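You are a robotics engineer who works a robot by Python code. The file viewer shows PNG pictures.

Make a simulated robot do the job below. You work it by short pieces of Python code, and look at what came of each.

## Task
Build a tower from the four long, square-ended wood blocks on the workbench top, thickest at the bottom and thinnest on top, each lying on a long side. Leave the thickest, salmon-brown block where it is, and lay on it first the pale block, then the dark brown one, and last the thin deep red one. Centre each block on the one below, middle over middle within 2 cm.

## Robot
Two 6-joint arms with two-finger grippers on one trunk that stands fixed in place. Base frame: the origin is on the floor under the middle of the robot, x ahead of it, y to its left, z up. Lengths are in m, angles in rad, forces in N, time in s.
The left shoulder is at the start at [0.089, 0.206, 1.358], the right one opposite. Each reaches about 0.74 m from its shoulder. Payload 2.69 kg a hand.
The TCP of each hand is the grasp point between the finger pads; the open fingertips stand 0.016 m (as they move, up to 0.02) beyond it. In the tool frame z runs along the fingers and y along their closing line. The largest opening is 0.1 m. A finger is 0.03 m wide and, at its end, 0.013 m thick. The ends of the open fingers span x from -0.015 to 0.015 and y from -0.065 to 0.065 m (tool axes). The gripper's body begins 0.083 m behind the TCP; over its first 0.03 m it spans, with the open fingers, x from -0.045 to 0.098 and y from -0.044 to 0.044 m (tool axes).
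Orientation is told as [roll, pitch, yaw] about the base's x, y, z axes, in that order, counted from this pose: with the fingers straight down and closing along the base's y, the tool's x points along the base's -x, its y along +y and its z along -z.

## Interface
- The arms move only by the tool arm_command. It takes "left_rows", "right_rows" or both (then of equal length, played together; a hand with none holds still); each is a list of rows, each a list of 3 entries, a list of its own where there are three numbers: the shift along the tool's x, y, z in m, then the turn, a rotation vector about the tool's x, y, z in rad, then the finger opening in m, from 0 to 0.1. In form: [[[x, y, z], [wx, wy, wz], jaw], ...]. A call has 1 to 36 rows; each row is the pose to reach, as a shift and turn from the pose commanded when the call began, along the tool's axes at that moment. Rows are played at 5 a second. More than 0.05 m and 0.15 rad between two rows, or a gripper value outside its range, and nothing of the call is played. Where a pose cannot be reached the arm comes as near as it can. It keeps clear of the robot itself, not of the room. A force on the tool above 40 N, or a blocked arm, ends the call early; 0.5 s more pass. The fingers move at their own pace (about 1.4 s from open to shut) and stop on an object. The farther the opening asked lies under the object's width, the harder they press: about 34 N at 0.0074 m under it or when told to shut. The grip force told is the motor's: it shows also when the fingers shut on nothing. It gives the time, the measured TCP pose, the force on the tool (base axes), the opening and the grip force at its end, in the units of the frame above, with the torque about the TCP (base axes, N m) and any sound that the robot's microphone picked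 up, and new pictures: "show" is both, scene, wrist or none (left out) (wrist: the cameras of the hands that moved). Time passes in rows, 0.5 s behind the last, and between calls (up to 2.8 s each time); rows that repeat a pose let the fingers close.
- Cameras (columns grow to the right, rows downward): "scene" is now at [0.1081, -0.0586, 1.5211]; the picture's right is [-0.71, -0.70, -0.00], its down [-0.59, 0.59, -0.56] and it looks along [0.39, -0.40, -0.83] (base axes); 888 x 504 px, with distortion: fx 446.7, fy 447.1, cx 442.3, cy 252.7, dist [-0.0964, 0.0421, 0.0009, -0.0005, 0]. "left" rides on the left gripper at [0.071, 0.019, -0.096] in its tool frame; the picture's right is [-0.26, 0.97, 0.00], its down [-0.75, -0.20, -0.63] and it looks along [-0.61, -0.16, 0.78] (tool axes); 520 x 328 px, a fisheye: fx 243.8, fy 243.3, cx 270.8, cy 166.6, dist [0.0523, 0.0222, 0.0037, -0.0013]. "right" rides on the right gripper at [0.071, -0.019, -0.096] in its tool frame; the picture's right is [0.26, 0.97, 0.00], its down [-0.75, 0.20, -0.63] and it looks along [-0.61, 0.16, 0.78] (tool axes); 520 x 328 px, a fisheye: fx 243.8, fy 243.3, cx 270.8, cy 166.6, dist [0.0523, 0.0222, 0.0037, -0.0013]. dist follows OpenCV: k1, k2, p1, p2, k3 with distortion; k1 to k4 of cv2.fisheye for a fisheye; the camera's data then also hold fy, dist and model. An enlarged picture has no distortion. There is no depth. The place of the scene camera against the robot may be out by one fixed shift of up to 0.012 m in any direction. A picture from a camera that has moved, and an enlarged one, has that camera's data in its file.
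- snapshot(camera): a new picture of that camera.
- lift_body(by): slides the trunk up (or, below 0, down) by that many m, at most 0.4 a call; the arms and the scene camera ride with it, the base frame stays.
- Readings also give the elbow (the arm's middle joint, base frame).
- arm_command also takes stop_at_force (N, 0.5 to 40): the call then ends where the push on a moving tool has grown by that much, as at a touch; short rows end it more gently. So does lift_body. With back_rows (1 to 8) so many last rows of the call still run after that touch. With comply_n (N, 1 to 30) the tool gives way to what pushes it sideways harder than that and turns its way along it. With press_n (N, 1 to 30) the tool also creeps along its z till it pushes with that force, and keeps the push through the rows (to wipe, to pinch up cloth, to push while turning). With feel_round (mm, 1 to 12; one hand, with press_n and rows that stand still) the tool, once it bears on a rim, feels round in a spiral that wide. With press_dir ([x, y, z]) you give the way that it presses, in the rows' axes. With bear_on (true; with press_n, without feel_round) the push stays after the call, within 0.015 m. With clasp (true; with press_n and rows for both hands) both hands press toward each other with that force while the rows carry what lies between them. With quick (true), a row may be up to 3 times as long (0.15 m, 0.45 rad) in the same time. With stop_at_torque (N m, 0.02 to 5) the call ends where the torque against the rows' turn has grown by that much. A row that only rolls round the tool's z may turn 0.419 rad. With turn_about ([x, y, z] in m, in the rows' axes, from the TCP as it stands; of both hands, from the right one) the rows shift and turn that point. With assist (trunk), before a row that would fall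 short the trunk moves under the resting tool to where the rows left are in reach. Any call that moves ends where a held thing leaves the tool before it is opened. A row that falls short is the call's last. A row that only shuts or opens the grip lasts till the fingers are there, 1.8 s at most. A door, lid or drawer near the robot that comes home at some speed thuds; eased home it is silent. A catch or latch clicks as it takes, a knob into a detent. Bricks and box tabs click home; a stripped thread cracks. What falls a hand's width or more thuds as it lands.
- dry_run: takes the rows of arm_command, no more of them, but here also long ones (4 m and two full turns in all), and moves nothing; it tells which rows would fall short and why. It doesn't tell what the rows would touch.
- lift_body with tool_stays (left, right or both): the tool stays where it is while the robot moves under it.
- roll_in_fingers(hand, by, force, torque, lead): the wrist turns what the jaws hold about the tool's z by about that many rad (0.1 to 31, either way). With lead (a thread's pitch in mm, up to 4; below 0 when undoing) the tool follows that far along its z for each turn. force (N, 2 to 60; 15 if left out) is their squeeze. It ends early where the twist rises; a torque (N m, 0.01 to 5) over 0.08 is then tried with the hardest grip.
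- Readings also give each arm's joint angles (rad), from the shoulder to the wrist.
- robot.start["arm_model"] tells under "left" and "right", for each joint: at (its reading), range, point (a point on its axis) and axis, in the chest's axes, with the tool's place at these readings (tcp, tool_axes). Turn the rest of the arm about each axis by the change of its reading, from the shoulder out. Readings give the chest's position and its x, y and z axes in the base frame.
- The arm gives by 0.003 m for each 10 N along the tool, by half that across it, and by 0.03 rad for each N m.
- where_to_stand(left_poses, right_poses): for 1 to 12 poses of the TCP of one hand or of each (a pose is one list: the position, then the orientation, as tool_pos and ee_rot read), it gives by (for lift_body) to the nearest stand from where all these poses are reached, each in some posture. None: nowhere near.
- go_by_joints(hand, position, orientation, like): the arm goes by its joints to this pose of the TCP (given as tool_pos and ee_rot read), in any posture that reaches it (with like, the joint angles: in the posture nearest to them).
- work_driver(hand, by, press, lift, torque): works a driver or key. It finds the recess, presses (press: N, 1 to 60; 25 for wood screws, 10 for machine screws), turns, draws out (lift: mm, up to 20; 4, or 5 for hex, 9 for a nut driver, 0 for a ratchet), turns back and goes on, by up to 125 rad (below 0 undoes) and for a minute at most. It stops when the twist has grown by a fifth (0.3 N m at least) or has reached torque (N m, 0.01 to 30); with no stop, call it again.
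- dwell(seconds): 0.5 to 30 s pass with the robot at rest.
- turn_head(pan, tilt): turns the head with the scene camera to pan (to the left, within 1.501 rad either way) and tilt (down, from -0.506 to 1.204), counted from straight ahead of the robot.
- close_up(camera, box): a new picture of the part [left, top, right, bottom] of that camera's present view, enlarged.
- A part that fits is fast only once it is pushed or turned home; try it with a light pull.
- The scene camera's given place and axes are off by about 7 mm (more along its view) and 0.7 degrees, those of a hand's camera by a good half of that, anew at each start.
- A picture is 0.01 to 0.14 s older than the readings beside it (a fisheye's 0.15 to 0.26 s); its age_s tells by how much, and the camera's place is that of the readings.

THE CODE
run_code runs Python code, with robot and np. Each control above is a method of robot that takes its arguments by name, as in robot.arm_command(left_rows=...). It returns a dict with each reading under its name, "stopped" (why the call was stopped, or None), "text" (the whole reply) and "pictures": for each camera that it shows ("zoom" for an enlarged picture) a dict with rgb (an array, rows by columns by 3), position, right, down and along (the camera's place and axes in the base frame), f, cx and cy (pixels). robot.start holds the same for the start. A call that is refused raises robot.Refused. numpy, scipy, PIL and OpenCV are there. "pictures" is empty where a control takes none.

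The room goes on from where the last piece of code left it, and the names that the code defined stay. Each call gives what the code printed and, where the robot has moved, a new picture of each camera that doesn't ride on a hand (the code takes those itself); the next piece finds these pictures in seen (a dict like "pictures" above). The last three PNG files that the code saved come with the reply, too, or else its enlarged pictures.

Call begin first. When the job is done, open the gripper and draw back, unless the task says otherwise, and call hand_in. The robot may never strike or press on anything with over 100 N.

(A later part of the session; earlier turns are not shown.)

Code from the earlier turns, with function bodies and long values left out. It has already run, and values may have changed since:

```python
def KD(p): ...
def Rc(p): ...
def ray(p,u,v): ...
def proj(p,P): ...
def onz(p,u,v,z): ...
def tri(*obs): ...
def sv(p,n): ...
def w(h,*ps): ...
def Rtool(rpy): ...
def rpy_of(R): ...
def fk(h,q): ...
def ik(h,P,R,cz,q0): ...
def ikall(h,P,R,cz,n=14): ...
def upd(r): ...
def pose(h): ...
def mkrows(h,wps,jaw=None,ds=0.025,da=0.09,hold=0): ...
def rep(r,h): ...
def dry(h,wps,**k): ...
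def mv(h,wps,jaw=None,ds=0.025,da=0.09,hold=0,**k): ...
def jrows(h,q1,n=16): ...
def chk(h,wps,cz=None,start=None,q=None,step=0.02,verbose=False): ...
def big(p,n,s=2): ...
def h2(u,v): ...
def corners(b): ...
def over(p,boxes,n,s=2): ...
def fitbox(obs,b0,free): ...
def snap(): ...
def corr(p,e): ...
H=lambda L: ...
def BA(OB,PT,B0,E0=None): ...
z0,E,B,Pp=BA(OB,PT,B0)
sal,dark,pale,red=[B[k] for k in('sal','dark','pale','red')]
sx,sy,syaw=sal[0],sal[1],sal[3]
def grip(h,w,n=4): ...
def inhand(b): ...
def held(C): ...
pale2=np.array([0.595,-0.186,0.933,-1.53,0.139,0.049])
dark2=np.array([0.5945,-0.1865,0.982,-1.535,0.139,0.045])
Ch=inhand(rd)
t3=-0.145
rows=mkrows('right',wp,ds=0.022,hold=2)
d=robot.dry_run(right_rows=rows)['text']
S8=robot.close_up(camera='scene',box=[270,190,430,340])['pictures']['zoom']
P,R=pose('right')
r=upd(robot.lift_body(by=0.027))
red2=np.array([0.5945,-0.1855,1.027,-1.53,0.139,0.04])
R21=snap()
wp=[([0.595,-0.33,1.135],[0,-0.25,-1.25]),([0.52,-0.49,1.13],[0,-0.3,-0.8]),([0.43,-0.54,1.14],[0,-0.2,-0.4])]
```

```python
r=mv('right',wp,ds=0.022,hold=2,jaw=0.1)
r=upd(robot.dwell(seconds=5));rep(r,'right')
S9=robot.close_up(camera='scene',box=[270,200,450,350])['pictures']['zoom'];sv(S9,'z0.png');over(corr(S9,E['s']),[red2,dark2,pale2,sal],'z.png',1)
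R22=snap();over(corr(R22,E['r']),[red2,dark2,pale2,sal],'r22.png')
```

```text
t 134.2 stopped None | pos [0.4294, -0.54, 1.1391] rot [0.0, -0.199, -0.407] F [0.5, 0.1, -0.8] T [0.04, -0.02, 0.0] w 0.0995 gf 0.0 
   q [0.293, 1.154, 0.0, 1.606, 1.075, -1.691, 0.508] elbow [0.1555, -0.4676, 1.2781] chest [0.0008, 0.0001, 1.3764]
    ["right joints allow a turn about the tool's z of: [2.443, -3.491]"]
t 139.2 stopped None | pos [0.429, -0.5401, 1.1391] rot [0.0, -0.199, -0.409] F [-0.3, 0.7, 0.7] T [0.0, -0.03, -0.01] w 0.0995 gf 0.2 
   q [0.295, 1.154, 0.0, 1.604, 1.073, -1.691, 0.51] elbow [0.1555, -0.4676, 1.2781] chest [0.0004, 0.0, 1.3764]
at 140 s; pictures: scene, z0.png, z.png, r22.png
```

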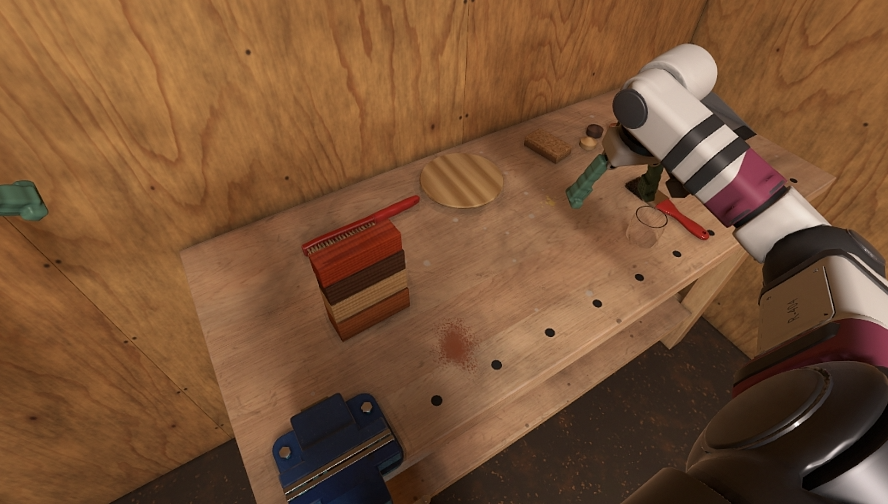

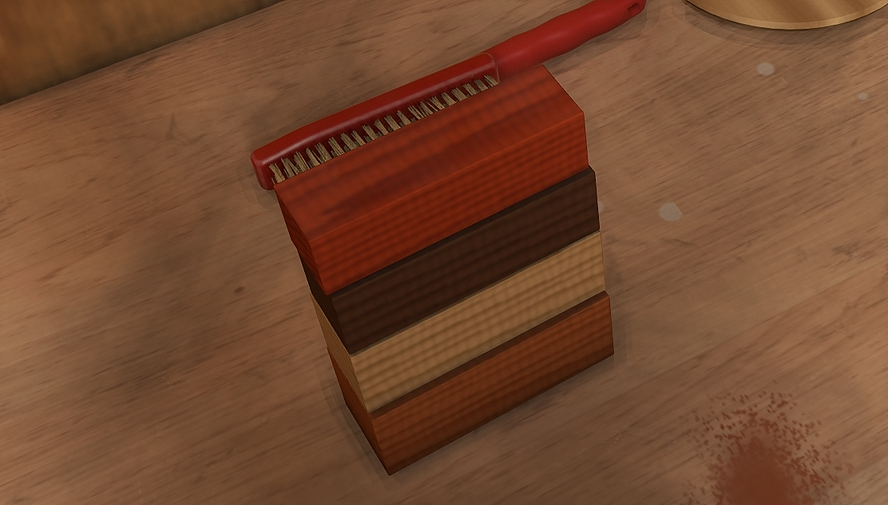

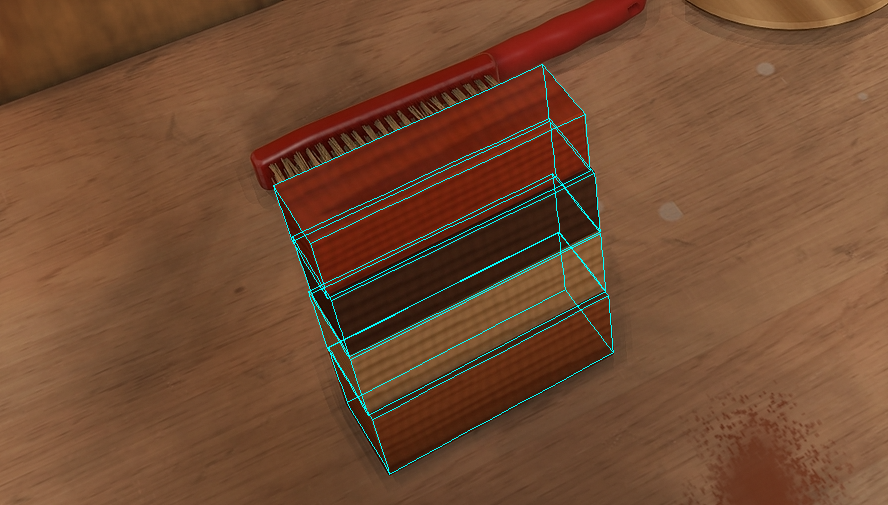

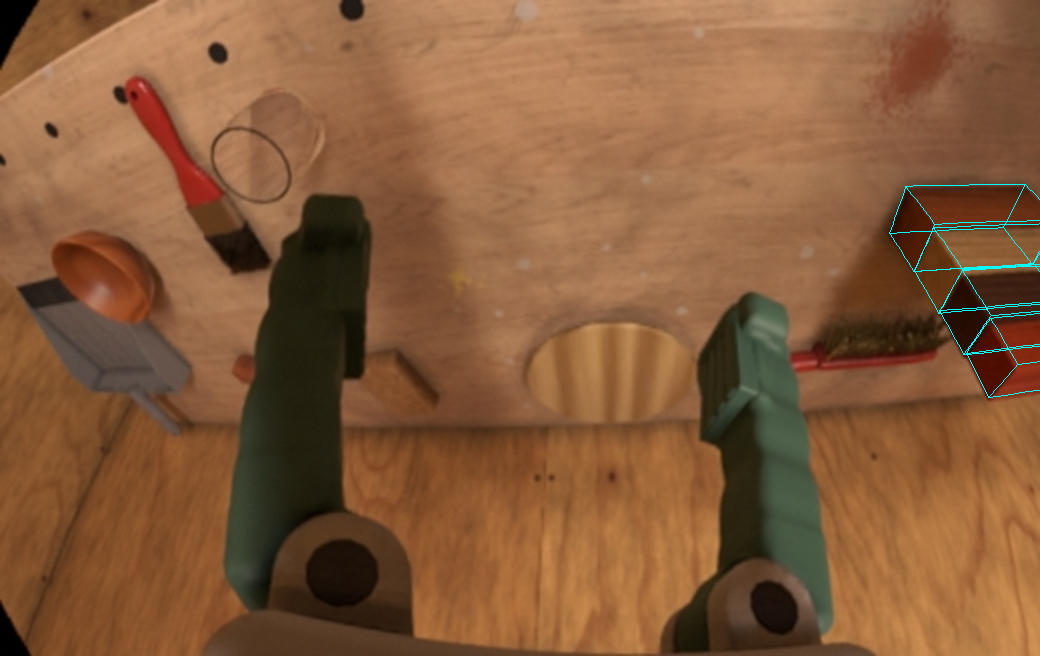

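Request:
hand_in()

```text
Handed in.
```

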